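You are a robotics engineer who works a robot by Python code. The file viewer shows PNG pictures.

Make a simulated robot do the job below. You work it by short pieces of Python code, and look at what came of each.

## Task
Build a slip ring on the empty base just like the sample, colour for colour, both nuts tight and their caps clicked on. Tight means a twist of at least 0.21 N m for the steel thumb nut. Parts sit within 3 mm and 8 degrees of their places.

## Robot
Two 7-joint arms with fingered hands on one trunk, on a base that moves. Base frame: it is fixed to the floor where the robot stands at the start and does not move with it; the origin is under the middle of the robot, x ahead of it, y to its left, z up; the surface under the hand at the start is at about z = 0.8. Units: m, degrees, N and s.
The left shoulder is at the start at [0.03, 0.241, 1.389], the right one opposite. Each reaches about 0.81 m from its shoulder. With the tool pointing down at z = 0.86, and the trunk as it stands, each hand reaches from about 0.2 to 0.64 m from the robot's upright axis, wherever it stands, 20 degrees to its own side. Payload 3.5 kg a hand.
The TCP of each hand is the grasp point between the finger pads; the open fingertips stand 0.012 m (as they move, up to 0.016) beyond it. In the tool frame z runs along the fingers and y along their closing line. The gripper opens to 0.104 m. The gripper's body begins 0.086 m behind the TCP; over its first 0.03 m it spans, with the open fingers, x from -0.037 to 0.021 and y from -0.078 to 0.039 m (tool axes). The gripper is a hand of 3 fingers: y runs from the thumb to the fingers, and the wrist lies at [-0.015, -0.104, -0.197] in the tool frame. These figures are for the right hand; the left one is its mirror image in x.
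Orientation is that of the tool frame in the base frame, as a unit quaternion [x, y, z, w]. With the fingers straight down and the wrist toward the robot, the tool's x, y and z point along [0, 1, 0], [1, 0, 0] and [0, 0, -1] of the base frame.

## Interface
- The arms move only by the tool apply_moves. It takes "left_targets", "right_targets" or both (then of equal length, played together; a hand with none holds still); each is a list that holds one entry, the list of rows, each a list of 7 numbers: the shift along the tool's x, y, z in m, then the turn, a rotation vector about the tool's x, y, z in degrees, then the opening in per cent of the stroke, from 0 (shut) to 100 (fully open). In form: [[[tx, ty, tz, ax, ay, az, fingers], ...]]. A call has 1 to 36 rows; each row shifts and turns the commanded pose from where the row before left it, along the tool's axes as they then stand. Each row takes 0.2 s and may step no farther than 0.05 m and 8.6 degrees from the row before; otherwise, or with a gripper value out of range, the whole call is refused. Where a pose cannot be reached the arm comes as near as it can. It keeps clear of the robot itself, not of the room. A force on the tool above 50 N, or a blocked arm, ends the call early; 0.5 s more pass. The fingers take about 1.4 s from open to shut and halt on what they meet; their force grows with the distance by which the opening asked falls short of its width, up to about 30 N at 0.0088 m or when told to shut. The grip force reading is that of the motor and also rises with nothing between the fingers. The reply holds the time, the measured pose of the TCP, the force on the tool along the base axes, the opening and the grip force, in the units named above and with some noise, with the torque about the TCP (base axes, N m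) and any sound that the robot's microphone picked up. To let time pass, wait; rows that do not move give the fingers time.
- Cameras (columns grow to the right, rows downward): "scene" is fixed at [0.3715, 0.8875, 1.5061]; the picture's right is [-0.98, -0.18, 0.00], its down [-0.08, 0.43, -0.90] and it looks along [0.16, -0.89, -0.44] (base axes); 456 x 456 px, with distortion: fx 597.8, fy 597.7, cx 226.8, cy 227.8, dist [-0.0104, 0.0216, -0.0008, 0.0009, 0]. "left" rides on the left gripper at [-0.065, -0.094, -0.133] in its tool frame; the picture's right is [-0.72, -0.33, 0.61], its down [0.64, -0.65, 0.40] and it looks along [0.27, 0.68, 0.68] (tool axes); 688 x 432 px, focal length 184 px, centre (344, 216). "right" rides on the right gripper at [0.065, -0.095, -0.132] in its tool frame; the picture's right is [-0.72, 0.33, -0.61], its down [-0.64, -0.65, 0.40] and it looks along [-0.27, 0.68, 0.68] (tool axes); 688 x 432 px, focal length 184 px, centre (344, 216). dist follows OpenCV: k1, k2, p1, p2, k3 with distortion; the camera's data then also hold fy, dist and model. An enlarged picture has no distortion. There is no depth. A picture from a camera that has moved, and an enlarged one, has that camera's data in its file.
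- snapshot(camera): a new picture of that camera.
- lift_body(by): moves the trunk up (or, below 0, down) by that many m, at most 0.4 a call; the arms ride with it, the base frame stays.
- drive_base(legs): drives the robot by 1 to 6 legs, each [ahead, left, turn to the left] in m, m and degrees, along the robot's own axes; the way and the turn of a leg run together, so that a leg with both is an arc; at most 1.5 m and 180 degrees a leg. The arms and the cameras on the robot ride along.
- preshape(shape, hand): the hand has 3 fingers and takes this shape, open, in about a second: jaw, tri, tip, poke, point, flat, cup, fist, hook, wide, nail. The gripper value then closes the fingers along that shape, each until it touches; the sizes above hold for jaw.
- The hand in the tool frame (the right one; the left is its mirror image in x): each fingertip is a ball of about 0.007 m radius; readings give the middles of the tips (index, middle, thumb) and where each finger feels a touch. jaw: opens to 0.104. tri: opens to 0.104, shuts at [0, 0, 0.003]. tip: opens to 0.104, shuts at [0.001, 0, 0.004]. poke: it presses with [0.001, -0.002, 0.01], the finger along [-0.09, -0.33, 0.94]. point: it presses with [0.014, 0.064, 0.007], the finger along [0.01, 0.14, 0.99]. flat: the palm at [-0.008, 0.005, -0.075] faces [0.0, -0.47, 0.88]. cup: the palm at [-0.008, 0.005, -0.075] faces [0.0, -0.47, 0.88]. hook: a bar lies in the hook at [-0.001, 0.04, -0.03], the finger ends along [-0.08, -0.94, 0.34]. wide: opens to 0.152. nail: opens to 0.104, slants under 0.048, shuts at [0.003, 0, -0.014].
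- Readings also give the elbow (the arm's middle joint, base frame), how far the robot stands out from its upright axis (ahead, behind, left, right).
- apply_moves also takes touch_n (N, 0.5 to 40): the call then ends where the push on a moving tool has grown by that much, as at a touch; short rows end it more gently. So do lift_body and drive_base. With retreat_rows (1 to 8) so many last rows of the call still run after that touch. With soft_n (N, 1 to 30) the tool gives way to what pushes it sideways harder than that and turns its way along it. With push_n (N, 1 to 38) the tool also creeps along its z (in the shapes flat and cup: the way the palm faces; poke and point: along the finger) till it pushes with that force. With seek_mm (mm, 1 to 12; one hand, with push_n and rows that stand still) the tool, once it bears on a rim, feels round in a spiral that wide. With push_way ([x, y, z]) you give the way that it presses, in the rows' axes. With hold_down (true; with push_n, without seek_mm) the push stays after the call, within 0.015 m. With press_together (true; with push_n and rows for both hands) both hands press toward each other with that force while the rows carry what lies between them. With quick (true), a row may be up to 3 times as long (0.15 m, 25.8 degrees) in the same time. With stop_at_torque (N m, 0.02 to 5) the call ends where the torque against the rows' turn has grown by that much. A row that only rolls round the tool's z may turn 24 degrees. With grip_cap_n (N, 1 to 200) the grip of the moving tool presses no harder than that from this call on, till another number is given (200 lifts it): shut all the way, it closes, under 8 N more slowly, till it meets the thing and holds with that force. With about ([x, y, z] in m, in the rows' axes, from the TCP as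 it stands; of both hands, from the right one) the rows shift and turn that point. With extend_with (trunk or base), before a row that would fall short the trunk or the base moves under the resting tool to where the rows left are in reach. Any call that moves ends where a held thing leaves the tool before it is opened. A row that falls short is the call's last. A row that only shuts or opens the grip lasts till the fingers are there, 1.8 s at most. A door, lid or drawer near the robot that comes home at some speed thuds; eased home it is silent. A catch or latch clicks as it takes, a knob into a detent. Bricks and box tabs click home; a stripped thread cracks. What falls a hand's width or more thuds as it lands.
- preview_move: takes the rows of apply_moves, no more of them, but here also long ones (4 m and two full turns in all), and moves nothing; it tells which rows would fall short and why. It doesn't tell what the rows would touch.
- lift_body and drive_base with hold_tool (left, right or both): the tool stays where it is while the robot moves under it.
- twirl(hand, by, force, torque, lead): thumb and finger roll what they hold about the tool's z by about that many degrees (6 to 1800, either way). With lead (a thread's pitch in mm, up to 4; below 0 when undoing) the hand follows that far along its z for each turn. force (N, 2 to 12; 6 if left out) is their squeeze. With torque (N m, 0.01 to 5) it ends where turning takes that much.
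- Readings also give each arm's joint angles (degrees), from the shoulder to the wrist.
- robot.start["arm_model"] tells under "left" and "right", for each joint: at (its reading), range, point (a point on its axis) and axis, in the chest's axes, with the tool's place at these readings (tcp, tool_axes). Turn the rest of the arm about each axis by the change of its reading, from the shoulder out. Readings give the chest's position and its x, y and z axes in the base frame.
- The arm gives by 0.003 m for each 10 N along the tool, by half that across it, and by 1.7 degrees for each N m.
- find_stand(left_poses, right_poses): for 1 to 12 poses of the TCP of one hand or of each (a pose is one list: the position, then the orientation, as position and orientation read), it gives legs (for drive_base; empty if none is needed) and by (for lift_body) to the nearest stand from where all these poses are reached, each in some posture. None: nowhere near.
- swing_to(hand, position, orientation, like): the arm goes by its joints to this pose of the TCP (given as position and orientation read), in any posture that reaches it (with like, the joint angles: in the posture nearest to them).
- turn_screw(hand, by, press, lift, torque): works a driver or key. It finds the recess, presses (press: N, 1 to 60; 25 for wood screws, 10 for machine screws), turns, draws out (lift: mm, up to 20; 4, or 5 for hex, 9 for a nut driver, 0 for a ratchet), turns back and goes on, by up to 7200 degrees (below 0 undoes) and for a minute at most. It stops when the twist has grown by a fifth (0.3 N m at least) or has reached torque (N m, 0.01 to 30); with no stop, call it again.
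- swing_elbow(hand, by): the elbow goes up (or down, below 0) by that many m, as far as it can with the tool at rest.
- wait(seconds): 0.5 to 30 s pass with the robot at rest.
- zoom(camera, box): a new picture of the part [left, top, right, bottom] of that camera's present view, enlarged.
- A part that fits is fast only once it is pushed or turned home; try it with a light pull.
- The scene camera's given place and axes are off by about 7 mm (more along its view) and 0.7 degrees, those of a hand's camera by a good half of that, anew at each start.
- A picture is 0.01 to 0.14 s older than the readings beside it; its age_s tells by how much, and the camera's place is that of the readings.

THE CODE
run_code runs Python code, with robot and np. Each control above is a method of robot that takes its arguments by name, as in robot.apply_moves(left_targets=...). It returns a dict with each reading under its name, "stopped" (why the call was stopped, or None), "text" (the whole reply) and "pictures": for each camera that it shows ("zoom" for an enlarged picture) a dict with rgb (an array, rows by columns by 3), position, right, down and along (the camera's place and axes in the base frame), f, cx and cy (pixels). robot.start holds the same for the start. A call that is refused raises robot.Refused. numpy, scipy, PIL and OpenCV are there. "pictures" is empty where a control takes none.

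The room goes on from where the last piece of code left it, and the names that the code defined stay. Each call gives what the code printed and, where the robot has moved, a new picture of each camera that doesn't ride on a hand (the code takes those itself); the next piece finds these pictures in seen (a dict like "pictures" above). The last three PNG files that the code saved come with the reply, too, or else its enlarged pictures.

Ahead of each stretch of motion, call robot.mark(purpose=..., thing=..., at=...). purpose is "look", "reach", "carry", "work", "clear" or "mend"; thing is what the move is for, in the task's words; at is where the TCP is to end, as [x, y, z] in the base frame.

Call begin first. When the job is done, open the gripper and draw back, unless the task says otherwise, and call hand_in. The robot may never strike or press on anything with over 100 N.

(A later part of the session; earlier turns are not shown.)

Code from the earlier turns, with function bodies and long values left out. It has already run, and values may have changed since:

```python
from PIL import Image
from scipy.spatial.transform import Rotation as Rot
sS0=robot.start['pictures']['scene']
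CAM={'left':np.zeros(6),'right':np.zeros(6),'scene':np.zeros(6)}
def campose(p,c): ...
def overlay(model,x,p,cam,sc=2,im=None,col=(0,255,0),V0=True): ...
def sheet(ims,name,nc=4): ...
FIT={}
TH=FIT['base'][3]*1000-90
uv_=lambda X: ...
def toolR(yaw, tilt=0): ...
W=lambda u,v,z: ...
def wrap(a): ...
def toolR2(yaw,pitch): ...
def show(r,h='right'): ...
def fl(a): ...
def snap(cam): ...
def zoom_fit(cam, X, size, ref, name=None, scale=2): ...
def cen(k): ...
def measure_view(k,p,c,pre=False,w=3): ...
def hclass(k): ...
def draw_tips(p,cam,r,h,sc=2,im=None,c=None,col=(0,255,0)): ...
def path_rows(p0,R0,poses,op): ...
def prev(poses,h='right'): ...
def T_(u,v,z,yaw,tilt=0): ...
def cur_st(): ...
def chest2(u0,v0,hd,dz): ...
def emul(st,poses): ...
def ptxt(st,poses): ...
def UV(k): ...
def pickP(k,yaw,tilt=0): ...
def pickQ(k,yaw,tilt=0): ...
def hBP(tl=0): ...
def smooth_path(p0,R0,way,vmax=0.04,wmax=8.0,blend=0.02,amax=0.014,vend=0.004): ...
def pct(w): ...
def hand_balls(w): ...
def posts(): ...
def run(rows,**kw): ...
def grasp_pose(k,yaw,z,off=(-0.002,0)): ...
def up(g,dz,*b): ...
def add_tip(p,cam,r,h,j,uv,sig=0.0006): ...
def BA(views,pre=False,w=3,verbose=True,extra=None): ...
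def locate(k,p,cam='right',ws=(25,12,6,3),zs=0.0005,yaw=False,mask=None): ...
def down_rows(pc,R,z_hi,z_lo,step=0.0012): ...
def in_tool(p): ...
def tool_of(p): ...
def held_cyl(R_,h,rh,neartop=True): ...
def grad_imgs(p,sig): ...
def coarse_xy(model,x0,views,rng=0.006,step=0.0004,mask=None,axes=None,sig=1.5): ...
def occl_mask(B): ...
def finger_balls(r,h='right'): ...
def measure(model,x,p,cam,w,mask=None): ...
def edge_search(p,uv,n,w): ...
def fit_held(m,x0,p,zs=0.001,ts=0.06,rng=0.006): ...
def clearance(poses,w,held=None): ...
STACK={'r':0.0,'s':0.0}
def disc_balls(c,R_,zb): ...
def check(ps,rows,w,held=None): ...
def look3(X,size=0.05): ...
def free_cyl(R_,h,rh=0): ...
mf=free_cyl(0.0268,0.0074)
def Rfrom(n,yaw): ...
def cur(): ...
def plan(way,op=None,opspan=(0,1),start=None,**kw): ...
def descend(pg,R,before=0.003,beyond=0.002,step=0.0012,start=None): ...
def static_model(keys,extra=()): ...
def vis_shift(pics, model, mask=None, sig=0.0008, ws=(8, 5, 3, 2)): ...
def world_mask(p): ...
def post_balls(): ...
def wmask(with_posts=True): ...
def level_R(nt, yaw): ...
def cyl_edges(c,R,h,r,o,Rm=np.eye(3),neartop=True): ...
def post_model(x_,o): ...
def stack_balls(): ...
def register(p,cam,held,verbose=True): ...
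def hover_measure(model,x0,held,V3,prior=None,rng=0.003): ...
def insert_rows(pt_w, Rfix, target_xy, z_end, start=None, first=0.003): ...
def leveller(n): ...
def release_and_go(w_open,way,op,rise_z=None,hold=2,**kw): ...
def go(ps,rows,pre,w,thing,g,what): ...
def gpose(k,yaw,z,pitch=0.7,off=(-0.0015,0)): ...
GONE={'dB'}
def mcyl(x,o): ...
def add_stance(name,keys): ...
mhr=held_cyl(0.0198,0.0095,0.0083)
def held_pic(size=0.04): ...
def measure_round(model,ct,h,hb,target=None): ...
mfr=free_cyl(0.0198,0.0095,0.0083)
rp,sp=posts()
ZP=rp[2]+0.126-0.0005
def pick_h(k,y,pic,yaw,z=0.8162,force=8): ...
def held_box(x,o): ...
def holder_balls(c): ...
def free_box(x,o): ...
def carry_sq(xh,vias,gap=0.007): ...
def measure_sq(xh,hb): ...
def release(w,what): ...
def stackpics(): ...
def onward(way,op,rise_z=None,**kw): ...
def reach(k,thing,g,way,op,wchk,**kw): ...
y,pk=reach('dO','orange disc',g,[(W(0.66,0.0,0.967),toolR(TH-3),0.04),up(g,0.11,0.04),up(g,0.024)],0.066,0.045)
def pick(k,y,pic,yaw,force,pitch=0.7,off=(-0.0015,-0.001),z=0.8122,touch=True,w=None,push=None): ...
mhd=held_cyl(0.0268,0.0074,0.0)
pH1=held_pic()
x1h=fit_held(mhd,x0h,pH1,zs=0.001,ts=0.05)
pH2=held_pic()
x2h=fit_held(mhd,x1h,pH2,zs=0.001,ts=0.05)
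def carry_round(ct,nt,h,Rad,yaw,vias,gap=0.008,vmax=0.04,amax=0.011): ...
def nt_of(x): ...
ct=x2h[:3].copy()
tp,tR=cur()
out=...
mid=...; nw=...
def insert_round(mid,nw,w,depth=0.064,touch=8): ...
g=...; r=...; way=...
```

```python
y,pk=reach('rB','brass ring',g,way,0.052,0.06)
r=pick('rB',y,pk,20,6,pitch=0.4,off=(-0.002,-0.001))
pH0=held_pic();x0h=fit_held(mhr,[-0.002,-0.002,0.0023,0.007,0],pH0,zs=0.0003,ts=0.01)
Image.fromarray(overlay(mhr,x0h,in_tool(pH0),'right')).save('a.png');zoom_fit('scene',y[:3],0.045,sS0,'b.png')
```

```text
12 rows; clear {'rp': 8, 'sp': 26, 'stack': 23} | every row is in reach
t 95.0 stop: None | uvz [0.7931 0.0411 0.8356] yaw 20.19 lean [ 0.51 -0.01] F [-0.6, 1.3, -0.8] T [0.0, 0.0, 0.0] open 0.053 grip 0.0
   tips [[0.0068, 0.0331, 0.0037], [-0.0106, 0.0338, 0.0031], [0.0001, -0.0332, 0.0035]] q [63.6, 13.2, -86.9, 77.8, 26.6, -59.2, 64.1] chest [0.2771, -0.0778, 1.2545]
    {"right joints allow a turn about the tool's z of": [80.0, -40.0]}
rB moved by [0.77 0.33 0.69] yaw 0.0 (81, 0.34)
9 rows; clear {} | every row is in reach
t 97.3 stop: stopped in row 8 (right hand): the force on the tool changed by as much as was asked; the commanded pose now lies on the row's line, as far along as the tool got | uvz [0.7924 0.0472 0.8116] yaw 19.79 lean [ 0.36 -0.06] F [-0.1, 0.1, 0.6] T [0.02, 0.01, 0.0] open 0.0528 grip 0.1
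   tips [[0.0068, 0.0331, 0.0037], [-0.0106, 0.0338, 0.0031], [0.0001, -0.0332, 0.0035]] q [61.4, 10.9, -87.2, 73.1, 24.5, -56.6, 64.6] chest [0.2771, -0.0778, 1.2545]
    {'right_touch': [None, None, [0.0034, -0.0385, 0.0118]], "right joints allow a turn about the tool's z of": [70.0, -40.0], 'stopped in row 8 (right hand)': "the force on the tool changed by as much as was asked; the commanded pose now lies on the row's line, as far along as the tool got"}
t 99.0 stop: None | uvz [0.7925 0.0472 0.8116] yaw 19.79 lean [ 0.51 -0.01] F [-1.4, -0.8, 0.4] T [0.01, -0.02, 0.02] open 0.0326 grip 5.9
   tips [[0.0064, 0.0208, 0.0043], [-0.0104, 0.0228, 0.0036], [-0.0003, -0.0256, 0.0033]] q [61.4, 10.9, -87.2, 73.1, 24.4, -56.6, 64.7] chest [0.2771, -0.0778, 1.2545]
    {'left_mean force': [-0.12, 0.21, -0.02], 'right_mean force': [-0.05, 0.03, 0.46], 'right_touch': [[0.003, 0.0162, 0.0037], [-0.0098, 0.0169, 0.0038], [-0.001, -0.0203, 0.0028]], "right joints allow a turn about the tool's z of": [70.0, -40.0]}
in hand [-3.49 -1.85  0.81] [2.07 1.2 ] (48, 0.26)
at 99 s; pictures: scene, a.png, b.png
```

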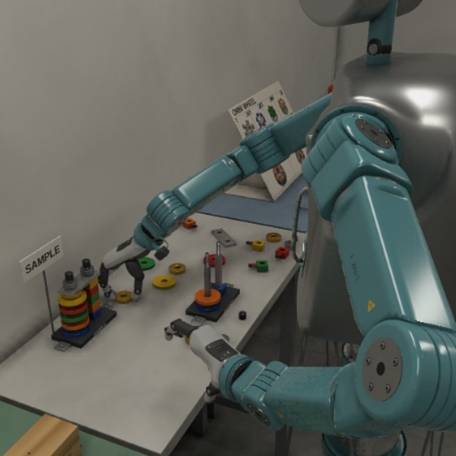

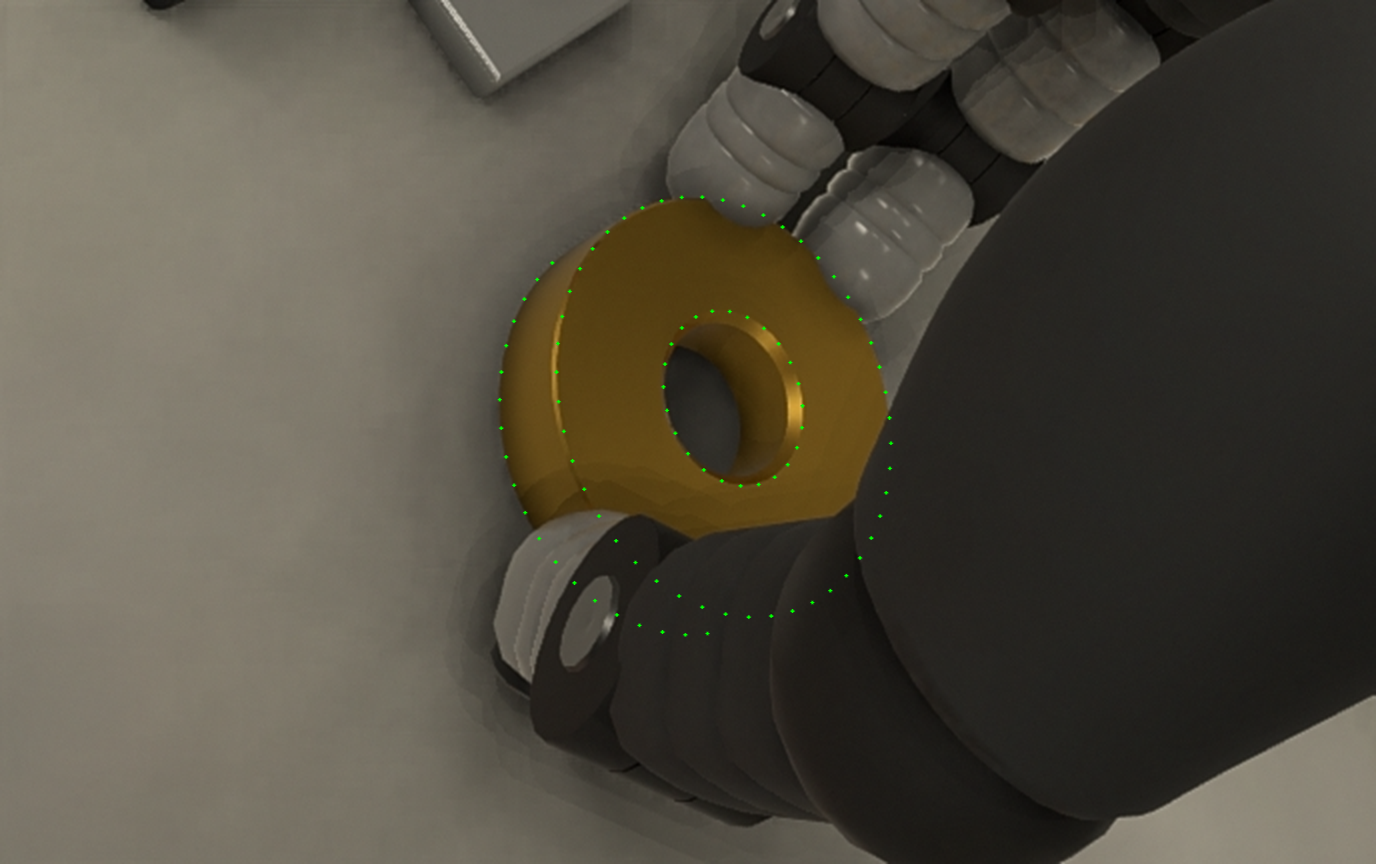

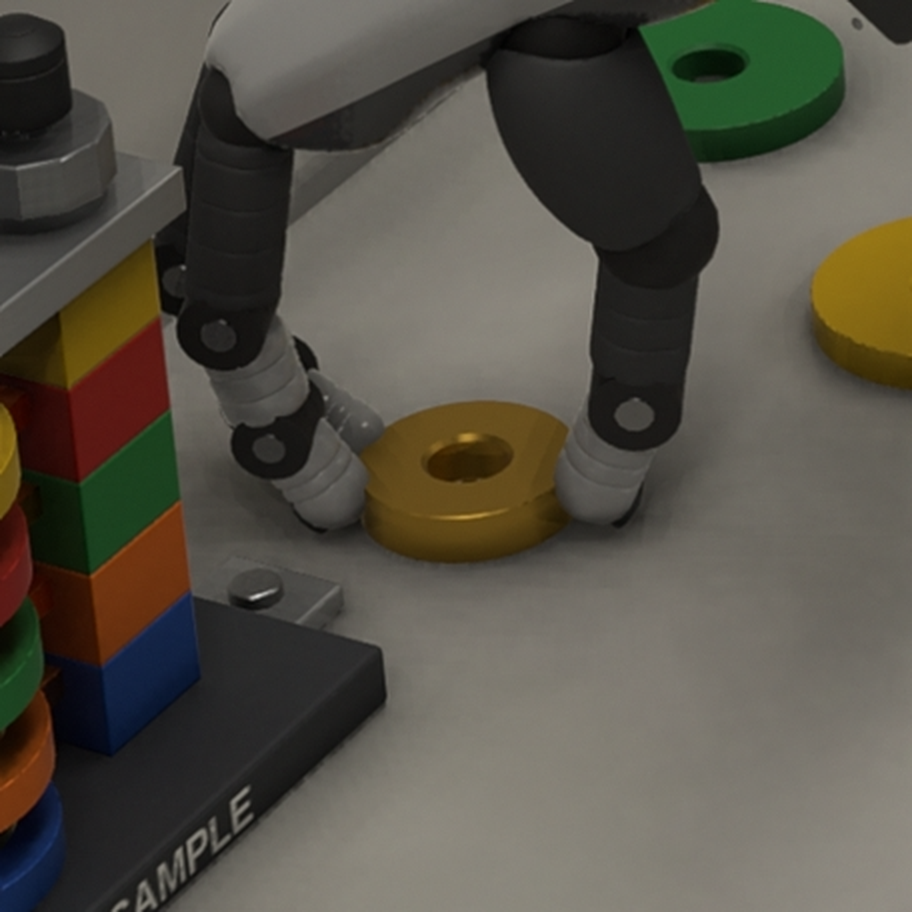

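```python
def ct_fix(x,z):
    o=campose(in_tool(pH0),CAM['right'])[0];return o+(x[:3]-o)*(z-o[2])/(x[2]-o[2])
def flat_nt(): return cur()[1].T@np.array([0,0,1.])
ct=ct_fix(x0h,0.0020);tp,tR=cur()
robot.mark(purpose='carry',thing='brass ring',at=fl(rp+[0,0,0.065]))
out=carry_round(ct,flat_nt(),0.010,0.02,22,lambda hov,Rp:[(tp+W(-0.01,-0.003,0.06),tR,0.045),(hov+W(0.07,0.012,0.012),Rp,0.045)],vmax=0.035,amax=0.008)
if out and not out[0]['stopped']:
    r,hb=out;mid,nw=measure_round(mfr,ct,0.010,hb)
```

```text
13 rows; clear {'rp': 8, 'sp': 28, 'sample_s': 29} | every row is in reach
t 102.1 stop: None | uvz [0.608  0.0073 0.9596] yaw 21.98 lean [0.56 0.36] F [-0.2, -0.1, -0.6] T [0.0, -0.01, -0.03] open 0.0322 grip 6.1
   tips [[0.0064, 0.0208, 0.0043], [-0.0104, 0.0228, 0.0036], [-0.0003, -0.0256, 0.0033]] q [65.1, 23.7, -86.3, 132.9, 25.3, -98.8, 81.9] chest [0.2777, -0.0786, 1.2548]
    {'right_touch': [[0.0048, 0.0155, 0.0041], [-0.0096, 0.0173, 0.0037], [-0.0013, -0.0211, 0.0034]], "right joints allow a turn about the tool's z of": [20.0, -250.0]}
aim [0.6058 0.0081 0.9573]
 reg scene [0.08 0.02 0.31] (166, 0.21)
 reg left [ 0.31 -0.44  0.3 ] (159, 0.51)
 reg right [-0.54  1.03 -0.23] (179, 0.26)
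 fit (174, 0.45)
offset uv mm [ 1.47 -2.33 13.08] tilt [ 1.25 -1.99] in tool [-0.0054 -0.0018  0.0031]
at 102 s; pictures: scene, a.png
```

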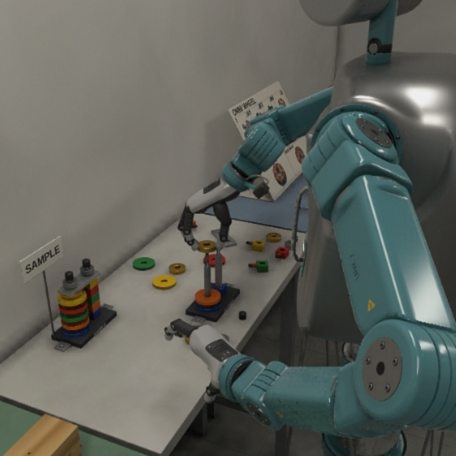

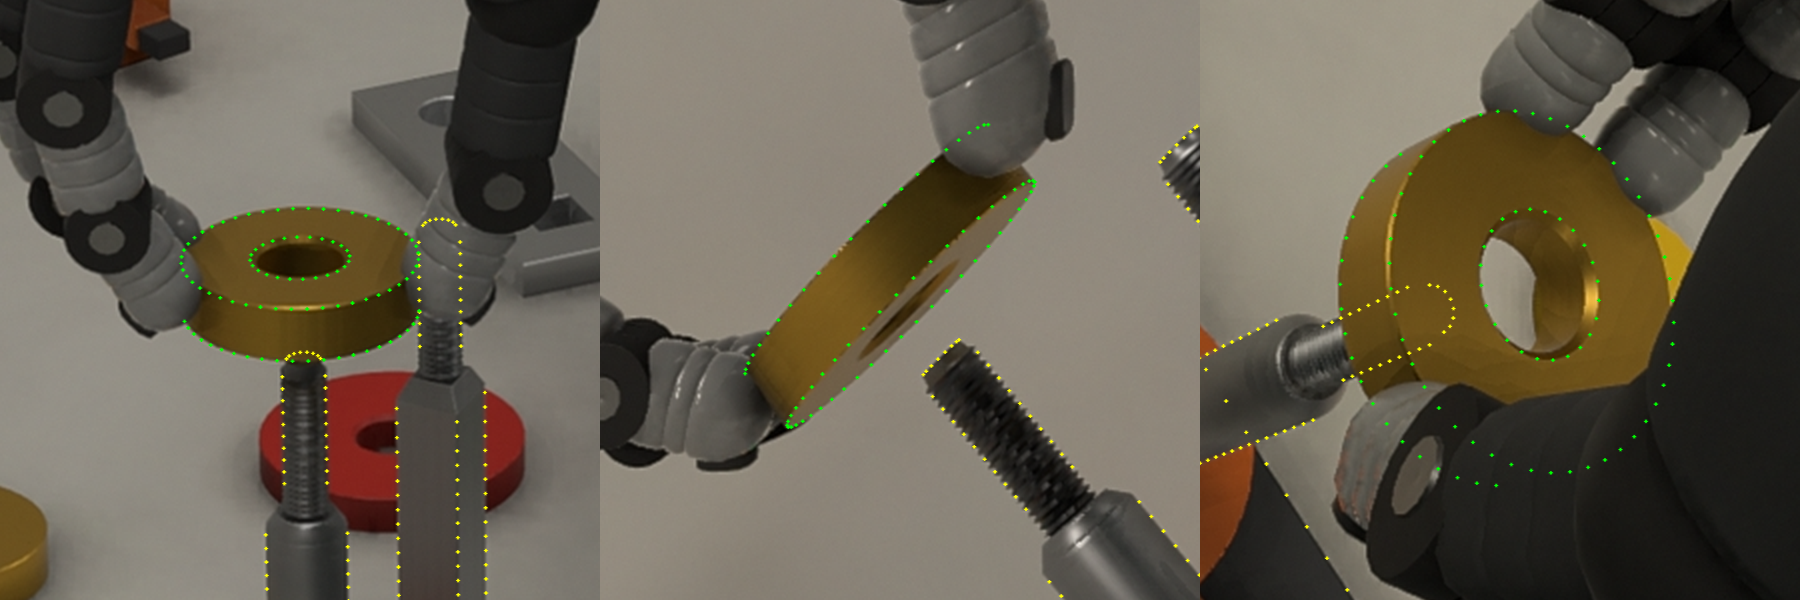

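```python
r=insert_round(mid,nw,0.034)
if r and not r['stopped']:
    r=release(0.048,'brass ring');STACK['r']=0.036;GONE.add('rB');stackpics()
    yawO=wrap(FIT['hO'][3]*1000-90-TH);g=gpose('hO',yawO,0.8162,pitch=0,off=(-0.002,0))
    way=[(W(0.69,-0.08,0.968),toolR(TH+28),0.06),up(g,0.075,0.06),up(g,0.028)]
    ps,rows=onward(way,0.040);check(ps,rows,0.048);print(yawO,clearance([g],0.04))
```

```text
19 rows; clear {'rp': 8, 'stack': 23} | every row is in reach
t 106.4 stop: None | uvz [0.6043 0.0098 0.8738] yaw 22.0 lean [ 1.64 -1.59] F [3.7, -0.9, 1.1] T [0.01, 0.01, 0.01] open 0.033 grip 5.6
   tips [[0.0064, 0.0208, 0.0043], [-0.0103, 0.023, 0.0028], [-0.0014, -0.0257, 0.0036]] q [58.4, 22.9, -95.8, 123.6, 12.7, -90.7, 83.2] chest [0.2772, -0.0782, 1.2537]
    {'right_touch': [[0.0038, 0.0169, 0.0033], [-0.0098, 0.0178, 0.0035], [-0.0018, -0.0199, 0.0028]], "right joints allow a turn about the tool's z of": [30.0, -70.0]}
t 107.7 stop: None | uvz [0.6037 0.0104 0.8738] yaw 21.99 lean [ 1.43 -1.74] F [-0.6, -0.4, -0.9] T [0.0, 0.0, -0.04] open 0.0477 grip 0.1
   tips [[0.0064, 0.0308, 0.004], [-0.0115, 0.0309, 0.0044], [-0.0003, -0.0325, 0.0026]] q [58.3, 22.9, -95.9, 123.5, 12.7, -90.7, 83.2] chest [0.2769, -0.0782, 1.2537]
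    {'left_mean force': [-0.05, -0.05, -0.07], 'right_mean force': [1.23, 0.17, -0.12], "right joints allow a turn about the tool's z of": [30.0, -70.0]}
17 rows; clear {'rp': 10, 'sp': 17, 'stack': 15, 'wall': 12} | every row is in reach
62.674790629769404 {'wall': 13}
at 108 s; pictures: scene, a.png, b.png
```

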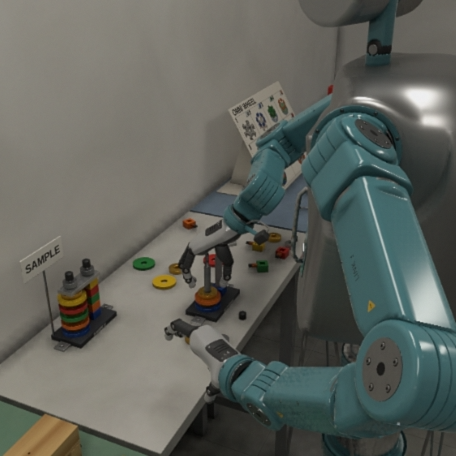

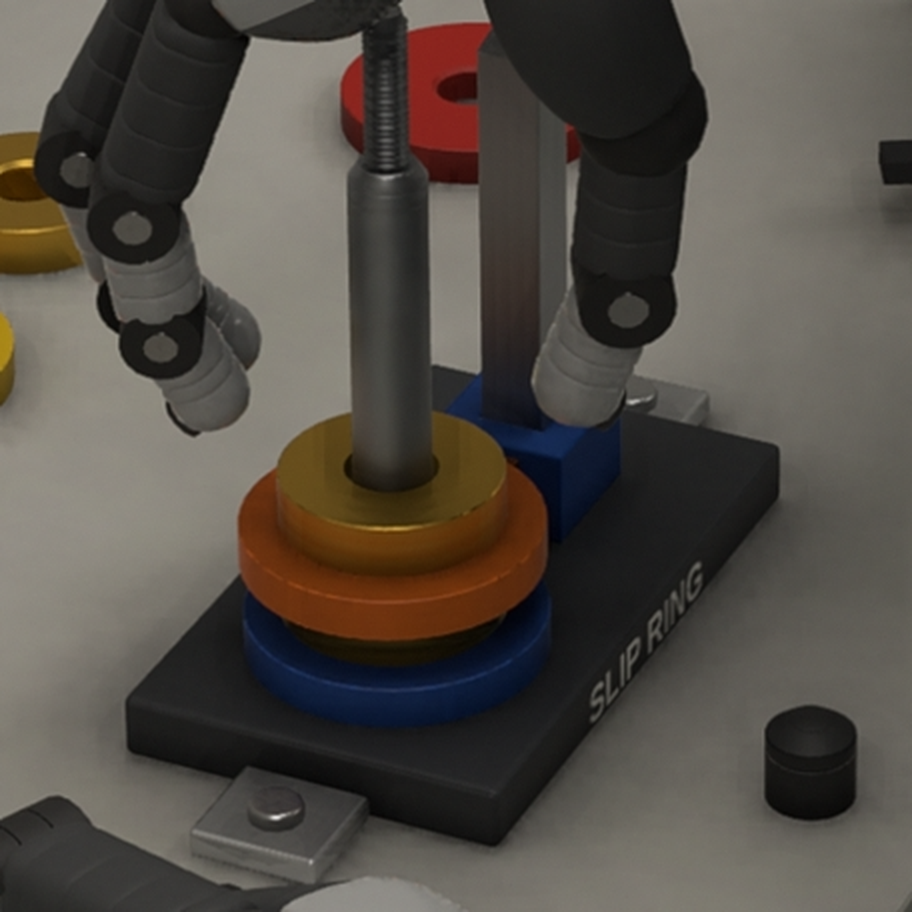

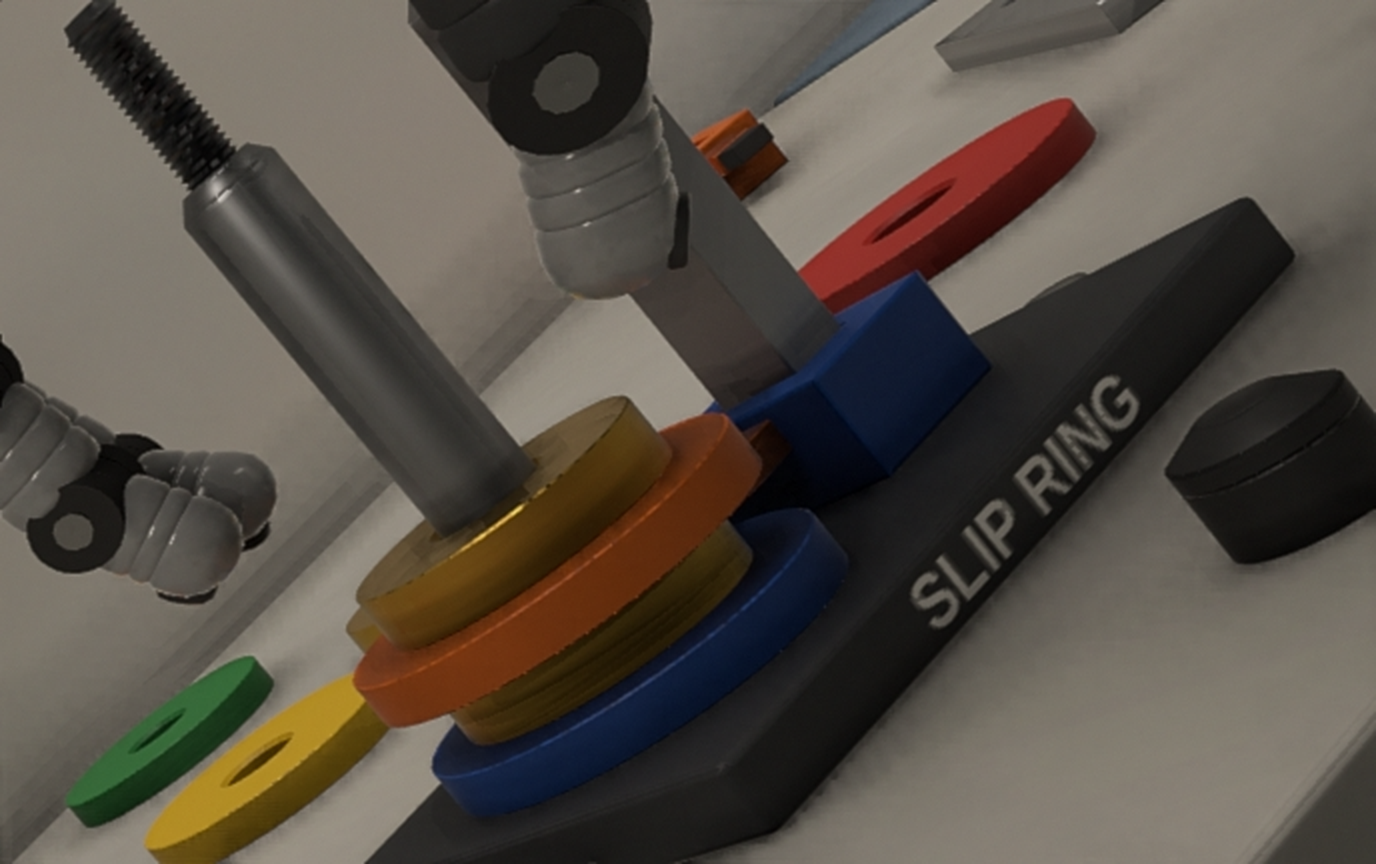

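```python
y,pk=reach('hO','orange brush holder',g,way,0.040,0.048)
r=pick_h('hO',y,pk,wrap(y[3]*1000-90-TH))
def held_holder():
    global pH0
    pH0=held_pic();xh=fit_held(held_box,[-0.002,-0.001,-0.002,0,0,0],pH0,zs=0.0005,ts=0.03)
    Image.fromarray(overlay(held_box,xh,in_tool(pH0),'right')).save('a.png');return xh
xh=held_holder()
```

```text
17 rows; clear {'rp': 10, 'sp': 17, 'stack': 15, 'wall': 12} | every row is in reach
t 111.6 stop: None | uvz [ 0.8312 -0.3361  0.8449] yaw 62.56 lean [ 0.11 -0.01] F [0.8, 0.3, 0.0] T [-0.01, 0.05, -0.03] open 0.0402 grip 0.1
   tips [[0.0064, 0.0273, 0.0046], [-0.0108, 0.0268, 0.0038], [0.0002, -0.0281, 0.0022]] q [62.2, 50.0, -73.0, 52.4, 116.7, -54.0, -74.3] chest [0.2765, -0.0781, 1.2533]
    {"right joints allow a turn about the tool's z of": [30.0, -20.0]}
hO moved by [ 0.28  0.02 -0.14] yaw -0.99 (83, 0.34)
6 rows; clear {'wall': 11} | every row is in reach
t 113.1 stop: None | uvz [ 0.8281 -0.3387  0.8171] yaw 62.2 lean [ 0.1  -0.13] F [0.2, 0.5, 0.0] T [-0.01, -0.03, 0.02] open 0.0402 grip 0.0
   tips [[0.0064, 0.0273, 0.0046], [-0.0108, 0.0268, 0.0038], [0.0002, -0.0281, 0.0022]] q [59.1, 46.9, -71.2, 46.6, 117.8, -53.3, -79.0] chest [0.2766, -0.0781, 1.2533]
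    {"right joints allow a turn about the tool's z of": [20.0, -10.0]}
t 114.9 stop: None | uvz [ 0.8282 -0.3386  0.8174] yaw 62.2 lean [ 0.1  -0.13] F [0.1, -0.2, 0.8] T [-0.03, 0.01, -0.01] open 0.0187 grip 7.6
   tips [[0.0066, 0.0162, 0.0043], [-0.0113, 0.0174, 0.0043], [0.0003, -0.02, 0.0028]] q [59.1, 46.9, -71.2, 46.6, 117.7, -53.3, -79.0] chest [0.2765, -0.078, 1.2533]
    {'left_mean force': [0.09, -0.05, 0.11], 'right_mean force': [-0.03, -0.11, 0.33], 'right_touch': [[0.0059, 0.0111, 0.0042], [-0.0107, 0.012, 0.0038], [-0.0005, -0.0143, 0.0034]], "right joints allow a turn about the tool's z of": [20.0, -10.0]}
in hand [-3.08 -1.51 -1.47] [-0.23 -0.18  0.47] (52, 0.34)
at 115 s; pictures: scene, a.png
```

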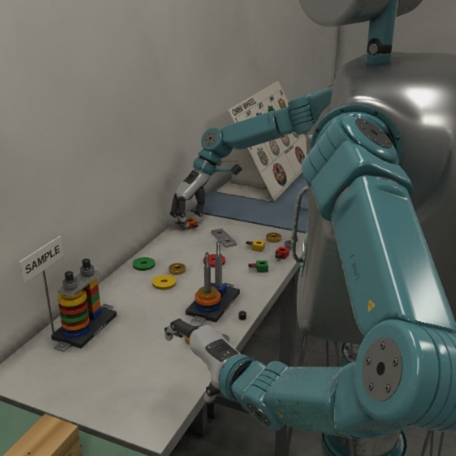

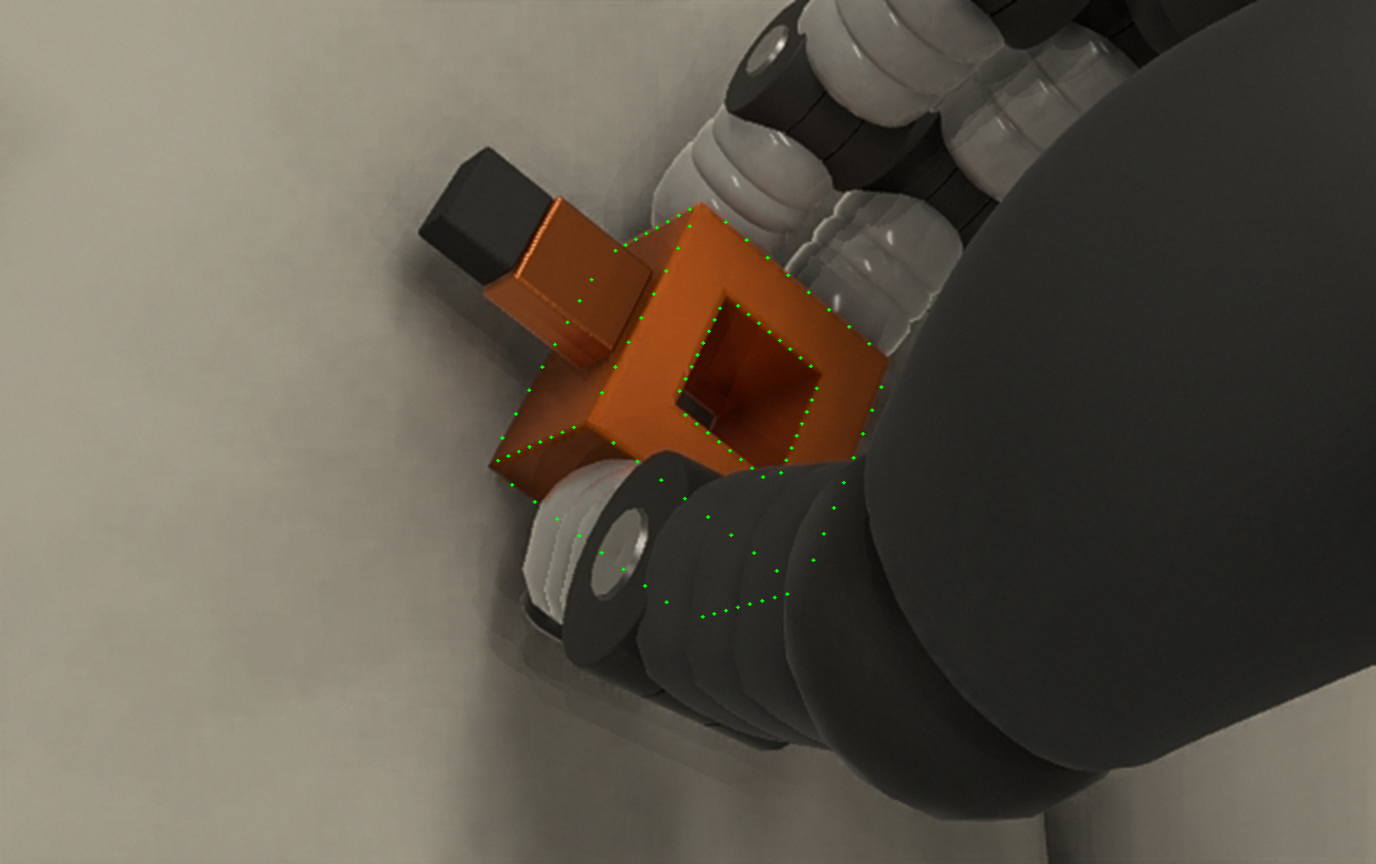

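```python
robot.mark(purpose='carry',thing='orange brush holder',at=fl(sp+[0,0,0.065]))
tp,tR=cur()
out=carry_sq(xh,lambda hov,Rp:[(tp+W(-0.01,0.005,0.055),tR,0.04),(hov+W(0.07,-0.08,0.008),toolR(TH+12),0.06)])
if out and not out[0]['stopped']:
    r,hb=out;mid,Rf=measure_sq(xh,hb)
```

```text
15 rows; clear {'rp': 22, 'sp': 7, 'wall': 17} | every row is in reach
t 118.3 stop: None | uvz [ 0.6102 -0.0458  0.959 ] yaw 0.38 lean [-0.22  0.46] F [-0.6, 0.3, -0.3] T [0.05, -0.01, 0.01] open 0.0189 grip 7.8
   tips [[0.0066, 0.0162, 0.0043], [-0.0113, 0.0174, 0.0043], [0.0003, -0.02, 0.0028]] q [64.2, 26.3, -85.2, 136.9, 26.2, -113.0, 99.3] chest [0.2778, -0.0771, 1.2531]
    {'right_touch': [[0.006, 0.0122, 0.0039], [-0.011, 0.0108, 0.0042], [0.0004, -0.0139, 0.0028]], "right joints allow a turn about the tool's z of": [50.0, -280.0]}
aim [ 0.608  -0.0467  0.9609]
 reg scene [ 0.01 -0.01  0.35] (143, 0.24)
 reg left [ 0.43 -0.42  0.33] (105, 0.49)
 reg right [-0.41  0.93  0.62] (205, 0.25)
 fit (197, 0.43)
offset uv mm [ 2.    0.47 14.81] tilt [ 0.01 -0.32] yaw 0.25 in tool [-0.0037 -0.0014 -0.0013]
at 118 s; pictures: scene, a.png
```

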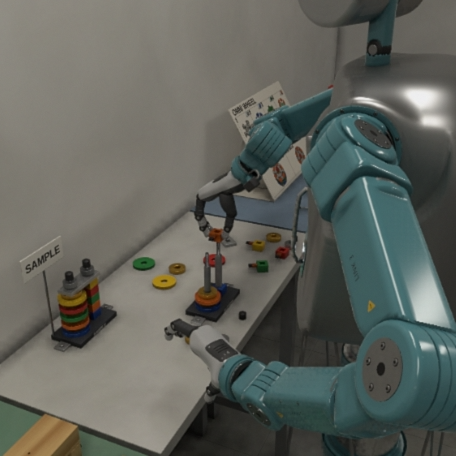

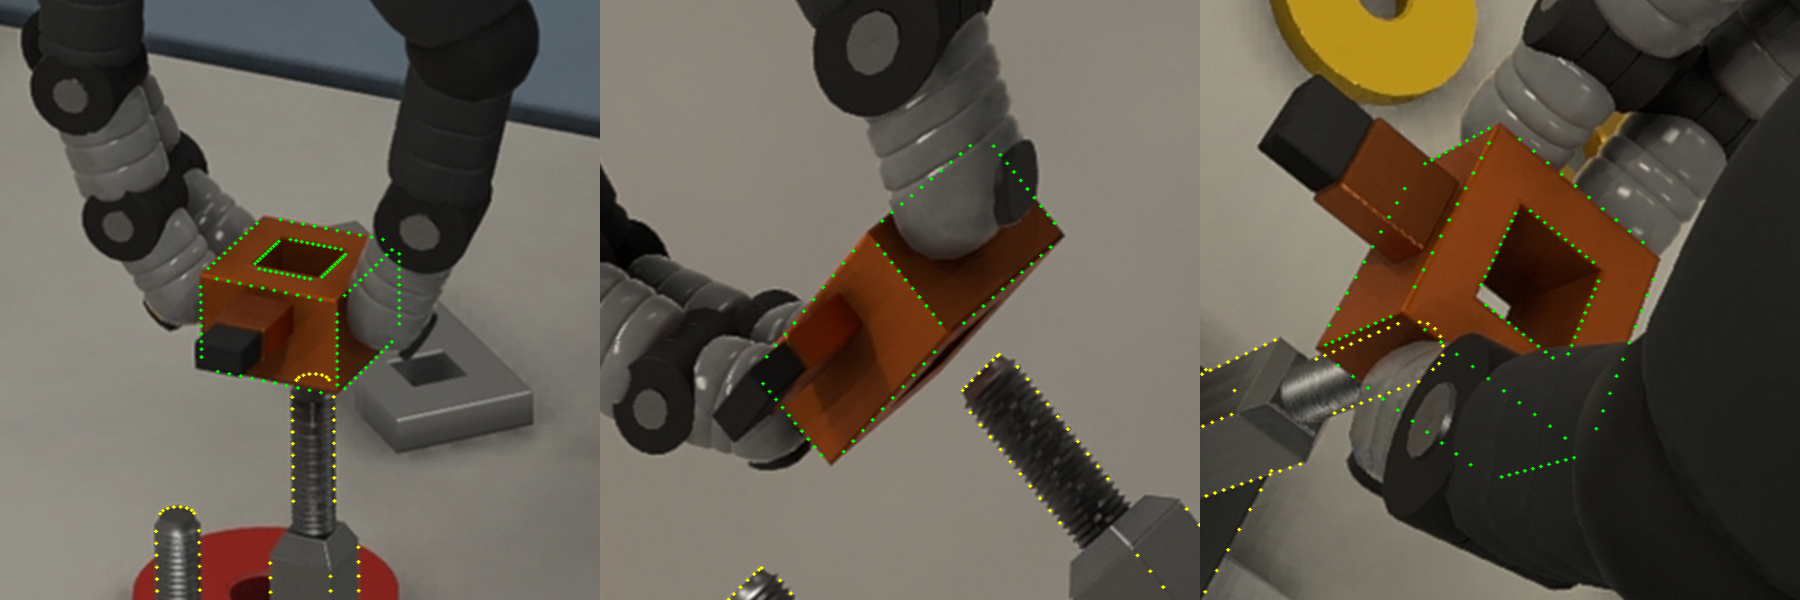

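```python
def insert_sq(mid,Rf,depth=0.063,touch=8):
    ps,rows=insert_rows(mid,Rf,sp[:2],ZP-depth,first=0.004)
    t=robot.preview_move(right_targets=[rows])['text'].split('\n')[0];print(t,clearance(ps,0.022))
    if 'every row' not in t: return None
    return run(rows,touch_n=touch)
r=insert_sq(mid,Rf)
if r and not r['stopped']:
    r=release(0.036,'orange brush holder');STACK['s']=0.036;GONE.add('hO');stackpics()
    g=gpose('dG',74,0.8122)
    way=[(W(0.70,-0.075,0.968),toolR(TH+30),0.05),up(g,0.08,0.045),up(g,0.024)]
    ps,rows=onward(way,0.066);check(ps,rows,0.05);print(clearance([g],0.066))
```

```text
every row is in reach {'rp': 30, 'sp': 2, 'stack': 23}
t 122.5 stop: None | uvz [ 0.6088 -0.0466  0.876 ] yaw 0.54 lean [-0.07 -0.09] F [-0.8, 1.9, 1.3] T [0.01, 0.07, -0.02] open 0.0199 grip 7.7
   tips [[0.0066, 0.0162, 0.0043], [-0.0103, 0.0164, 0.0041], [0.0003, -0.02, 0.0028]] q [57.8, 27.9, -95.7, 127.8, 13.5, -101.4, 101.2] chest [0.2774, -0.0774, 1.2537]
    {'right_touch': [[0.0064, 0.0112, 0.0036], [-0.0111, 0.0112, 0.0034], [0.0, -0.015, 0.003]], "right joints allow a turn about the tool's z of": [20.0, -90.0]}
t 123.8 stop: None | uvz [ 0.609  -0.0478  0.8746] yaw 0.54 lean [-0.14 -0.18] F [0.7, 0.6, -0.3] T [-0.02, 0.0, 0.01] open 0.0372 grip 0.1
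   tips [[0.0068, 0.0249, 0.0044], [-0.0098, 0.0243, 0.0035], [0.0011, -0.0261, 0.0026]] q [57.8, 28.0, -95.7, 127.8, 13.4, -101.3, 101.1] chest [0.2776, -0.0776, 1.2537]
    {'left_mean force': [0.0, 0.11, 0.1], 'right_mean force': [-0.42, 0.7, 0.1], "right joints allow a turn about the tool's z of": [20.0, -90.0]}
16 rows; clear {'sp': 7, 'stack': 30, 'stack_s': 18, 'wall': 19} | every row is in reach
{'wall': 18}
at 124 s; pictures: scene, a.png, b.png
```

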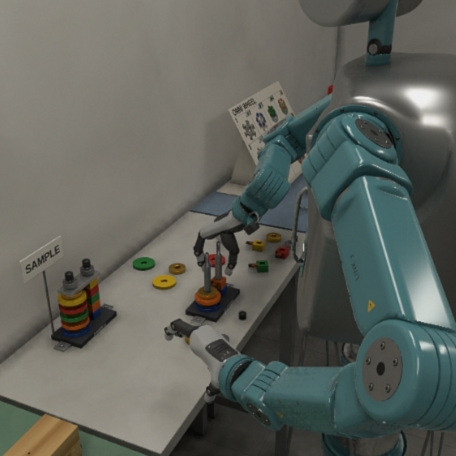

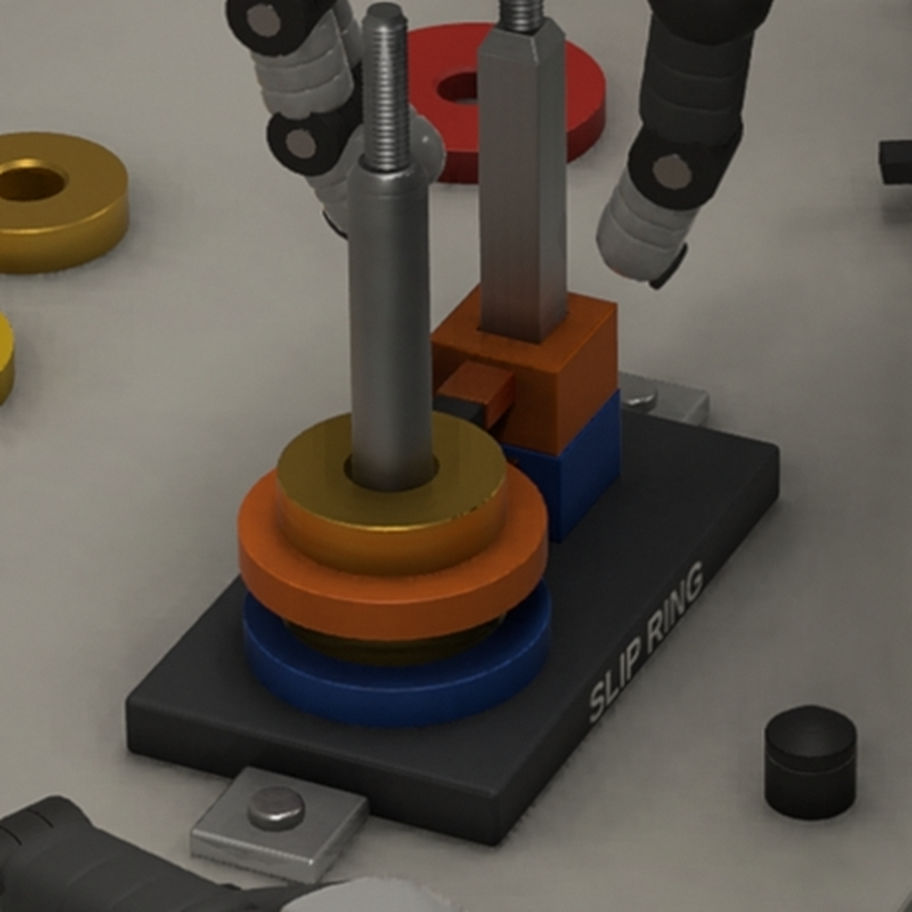

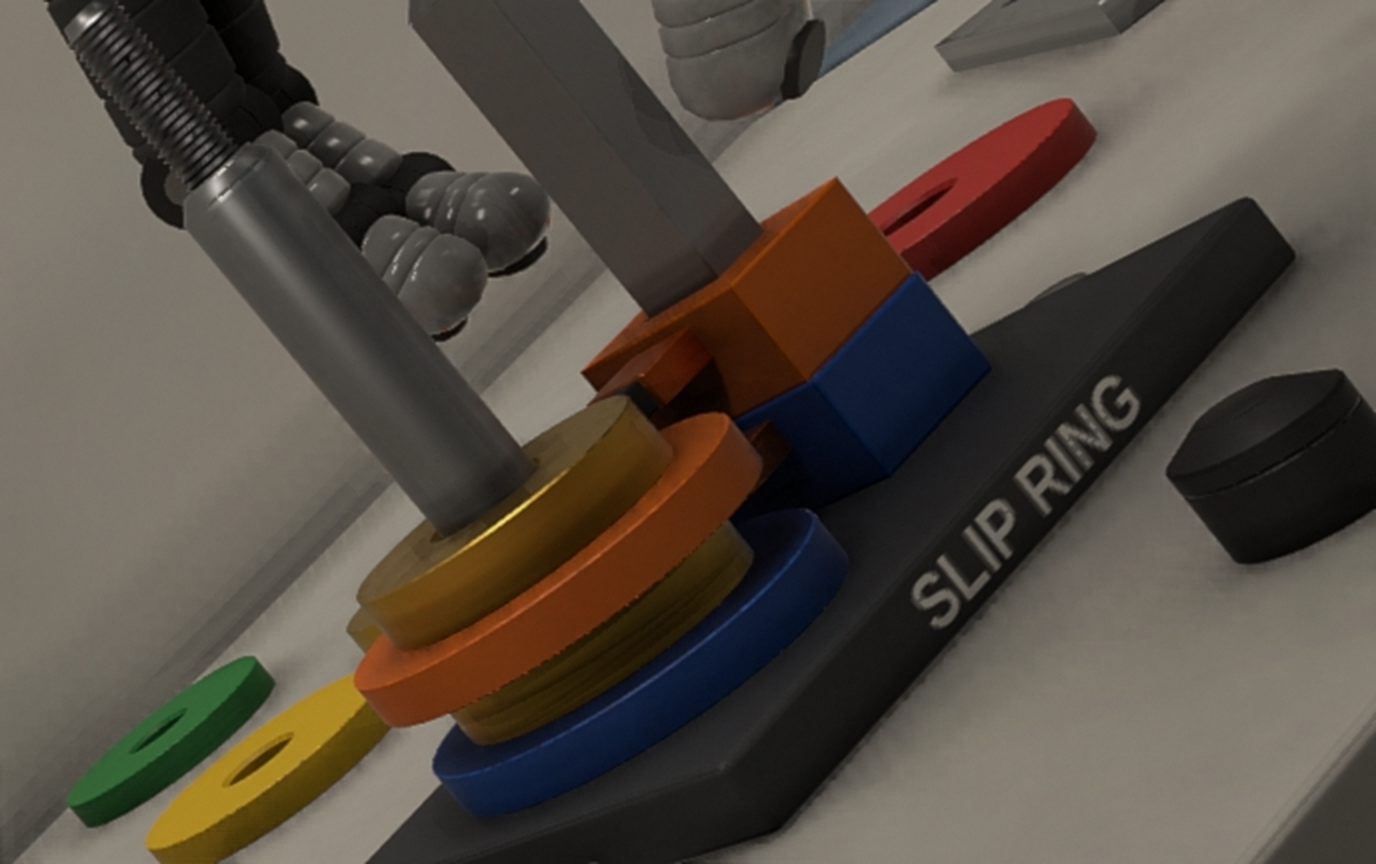

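```python
g=gpose('dG',68,0.8122,pitch=0.1)
way=[(W(0.70,-0.075,0.968),toolR(TH+28),0.05),up(g,0.08,0.045),up(g,0.024)]
y,pk=reach('dG','green disc',g,way,0.066,0.062)
r=pick('dG',y,pk,68,3,pitch=0.1,off=(-0.001,-0.002),push=2.5)
def held_disc():
    global pH0
    pH0=held_pic();x=fit_held(mhd,[-0.001,-0.002,0.0042,0.002,0],pH0,zs=0.0003,ts=0.01)
    Image.fromarray(overlay(mhd,x,in_tool(pH0),'right')).save('a.png');return x
x0h=held_disc();zoom_fit('scene',y[:3],0.045,sS0,'b.png');zoom_fit('left',y[:3],0.045,snap('left'),'c.png')
```

```text
15 rows; clear {'sp': 8, 'stack_s': 21, 'wall': 13} | every row is in reach
t 127.5 stop: None | uvz [ 0.8313 -0.1031  0.8361] yaw 67.93 lean [-0.34  0.02] F [-0.9, -0.5, 0.2] T [-0.02, 0.01, -0.01] open 0.0635 grip 0.1
   tips [[0.0056, 0.0398, 0.0034], [-0.0105, 0.0401, 0.0037], [-0.0004, -0.0412, 0.0032]] q [67.1, 31.2, -82.9, 63.3, 97.5, -42.2, -43.6] chest [0.2776, -0.0776, 1.2538]
    {"right joints allow a turn about the tool's z of": [10.0, -30.0]}
dG moved by [1.75 1.08 0.05] yaw 0.0 (53, 0.12)
9 rows; clear {'wall': 10} | every row is in reach
t 129.8 stop: stopped in row 8 (right hand): the force on the tool changed by as much as was asked; the commanded pose now lies on the row's line, as far along as the tool got | uvz [ 0.8305 -0.1029  0.8125] yaw 67.93 lean [0.12 0.11] F [0.3, 0.1, 2.6] T [-0.06, 0.02, -0.04] open 0.0682 grip 0.1
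   tips [[0.0056, 0.0398, 0.0034], [-0.0105, 0.0401, 0.0037], [-0.0004, -0.0412, 0.0032]] q [64.2, 28.8, -81.4, 58.6, 98.3, -40.8, -48.1] chest [0.2774, -0.0775, 1.2538]
    {'right_touch': [None, None, [0.0033, -0.0465, 0.0117]], "right joints allow a turn about the tool's z of": [10.0, -30.0], 'stopped in row 8 (right hand)': "the force on the tool changed by as much as was asked; the commanded pose now lies on the row's line, as far along as the tool got"}
t 131.4 stop: None | uvz [ 0.8293 -0.1028  0.8116] yaw 67.93 lean [0.24 0.21] F [0.2, 0.7, 2.6] T [-0.04, 0.0, -0.04] open 0.0468 grip 3.2
   tips [[0.0056, 0.0293, 0.0043], [-0.011, 0.0297, 0.0042], [-0.0001, -0.0335, 0.0024]] q [64.1, 28.9, -81.4, 58.9, 98.2, -40.7, -48.0] chest [0.2774, -0.0775, 1.2538]
    {'left_mean force': [-0.1, -0.01, 0.1], 'right_mean force': [0.22, 0.29, 2.98], 'right_touch': [[0.0065, 0.0267, 0.0075], [-0.0096, 0.0236, 0.0038], [-0.0001, -0.0321, 0.0073]], "right joints allow a turn about the tool's z of": [10.0, -20.0]}
in hand [-2.84 -0.99  4.58] [ 0.3  -0.01] (36, 0.12)
at 131 s; pictures: scene, a.png, b.png, c.png
```

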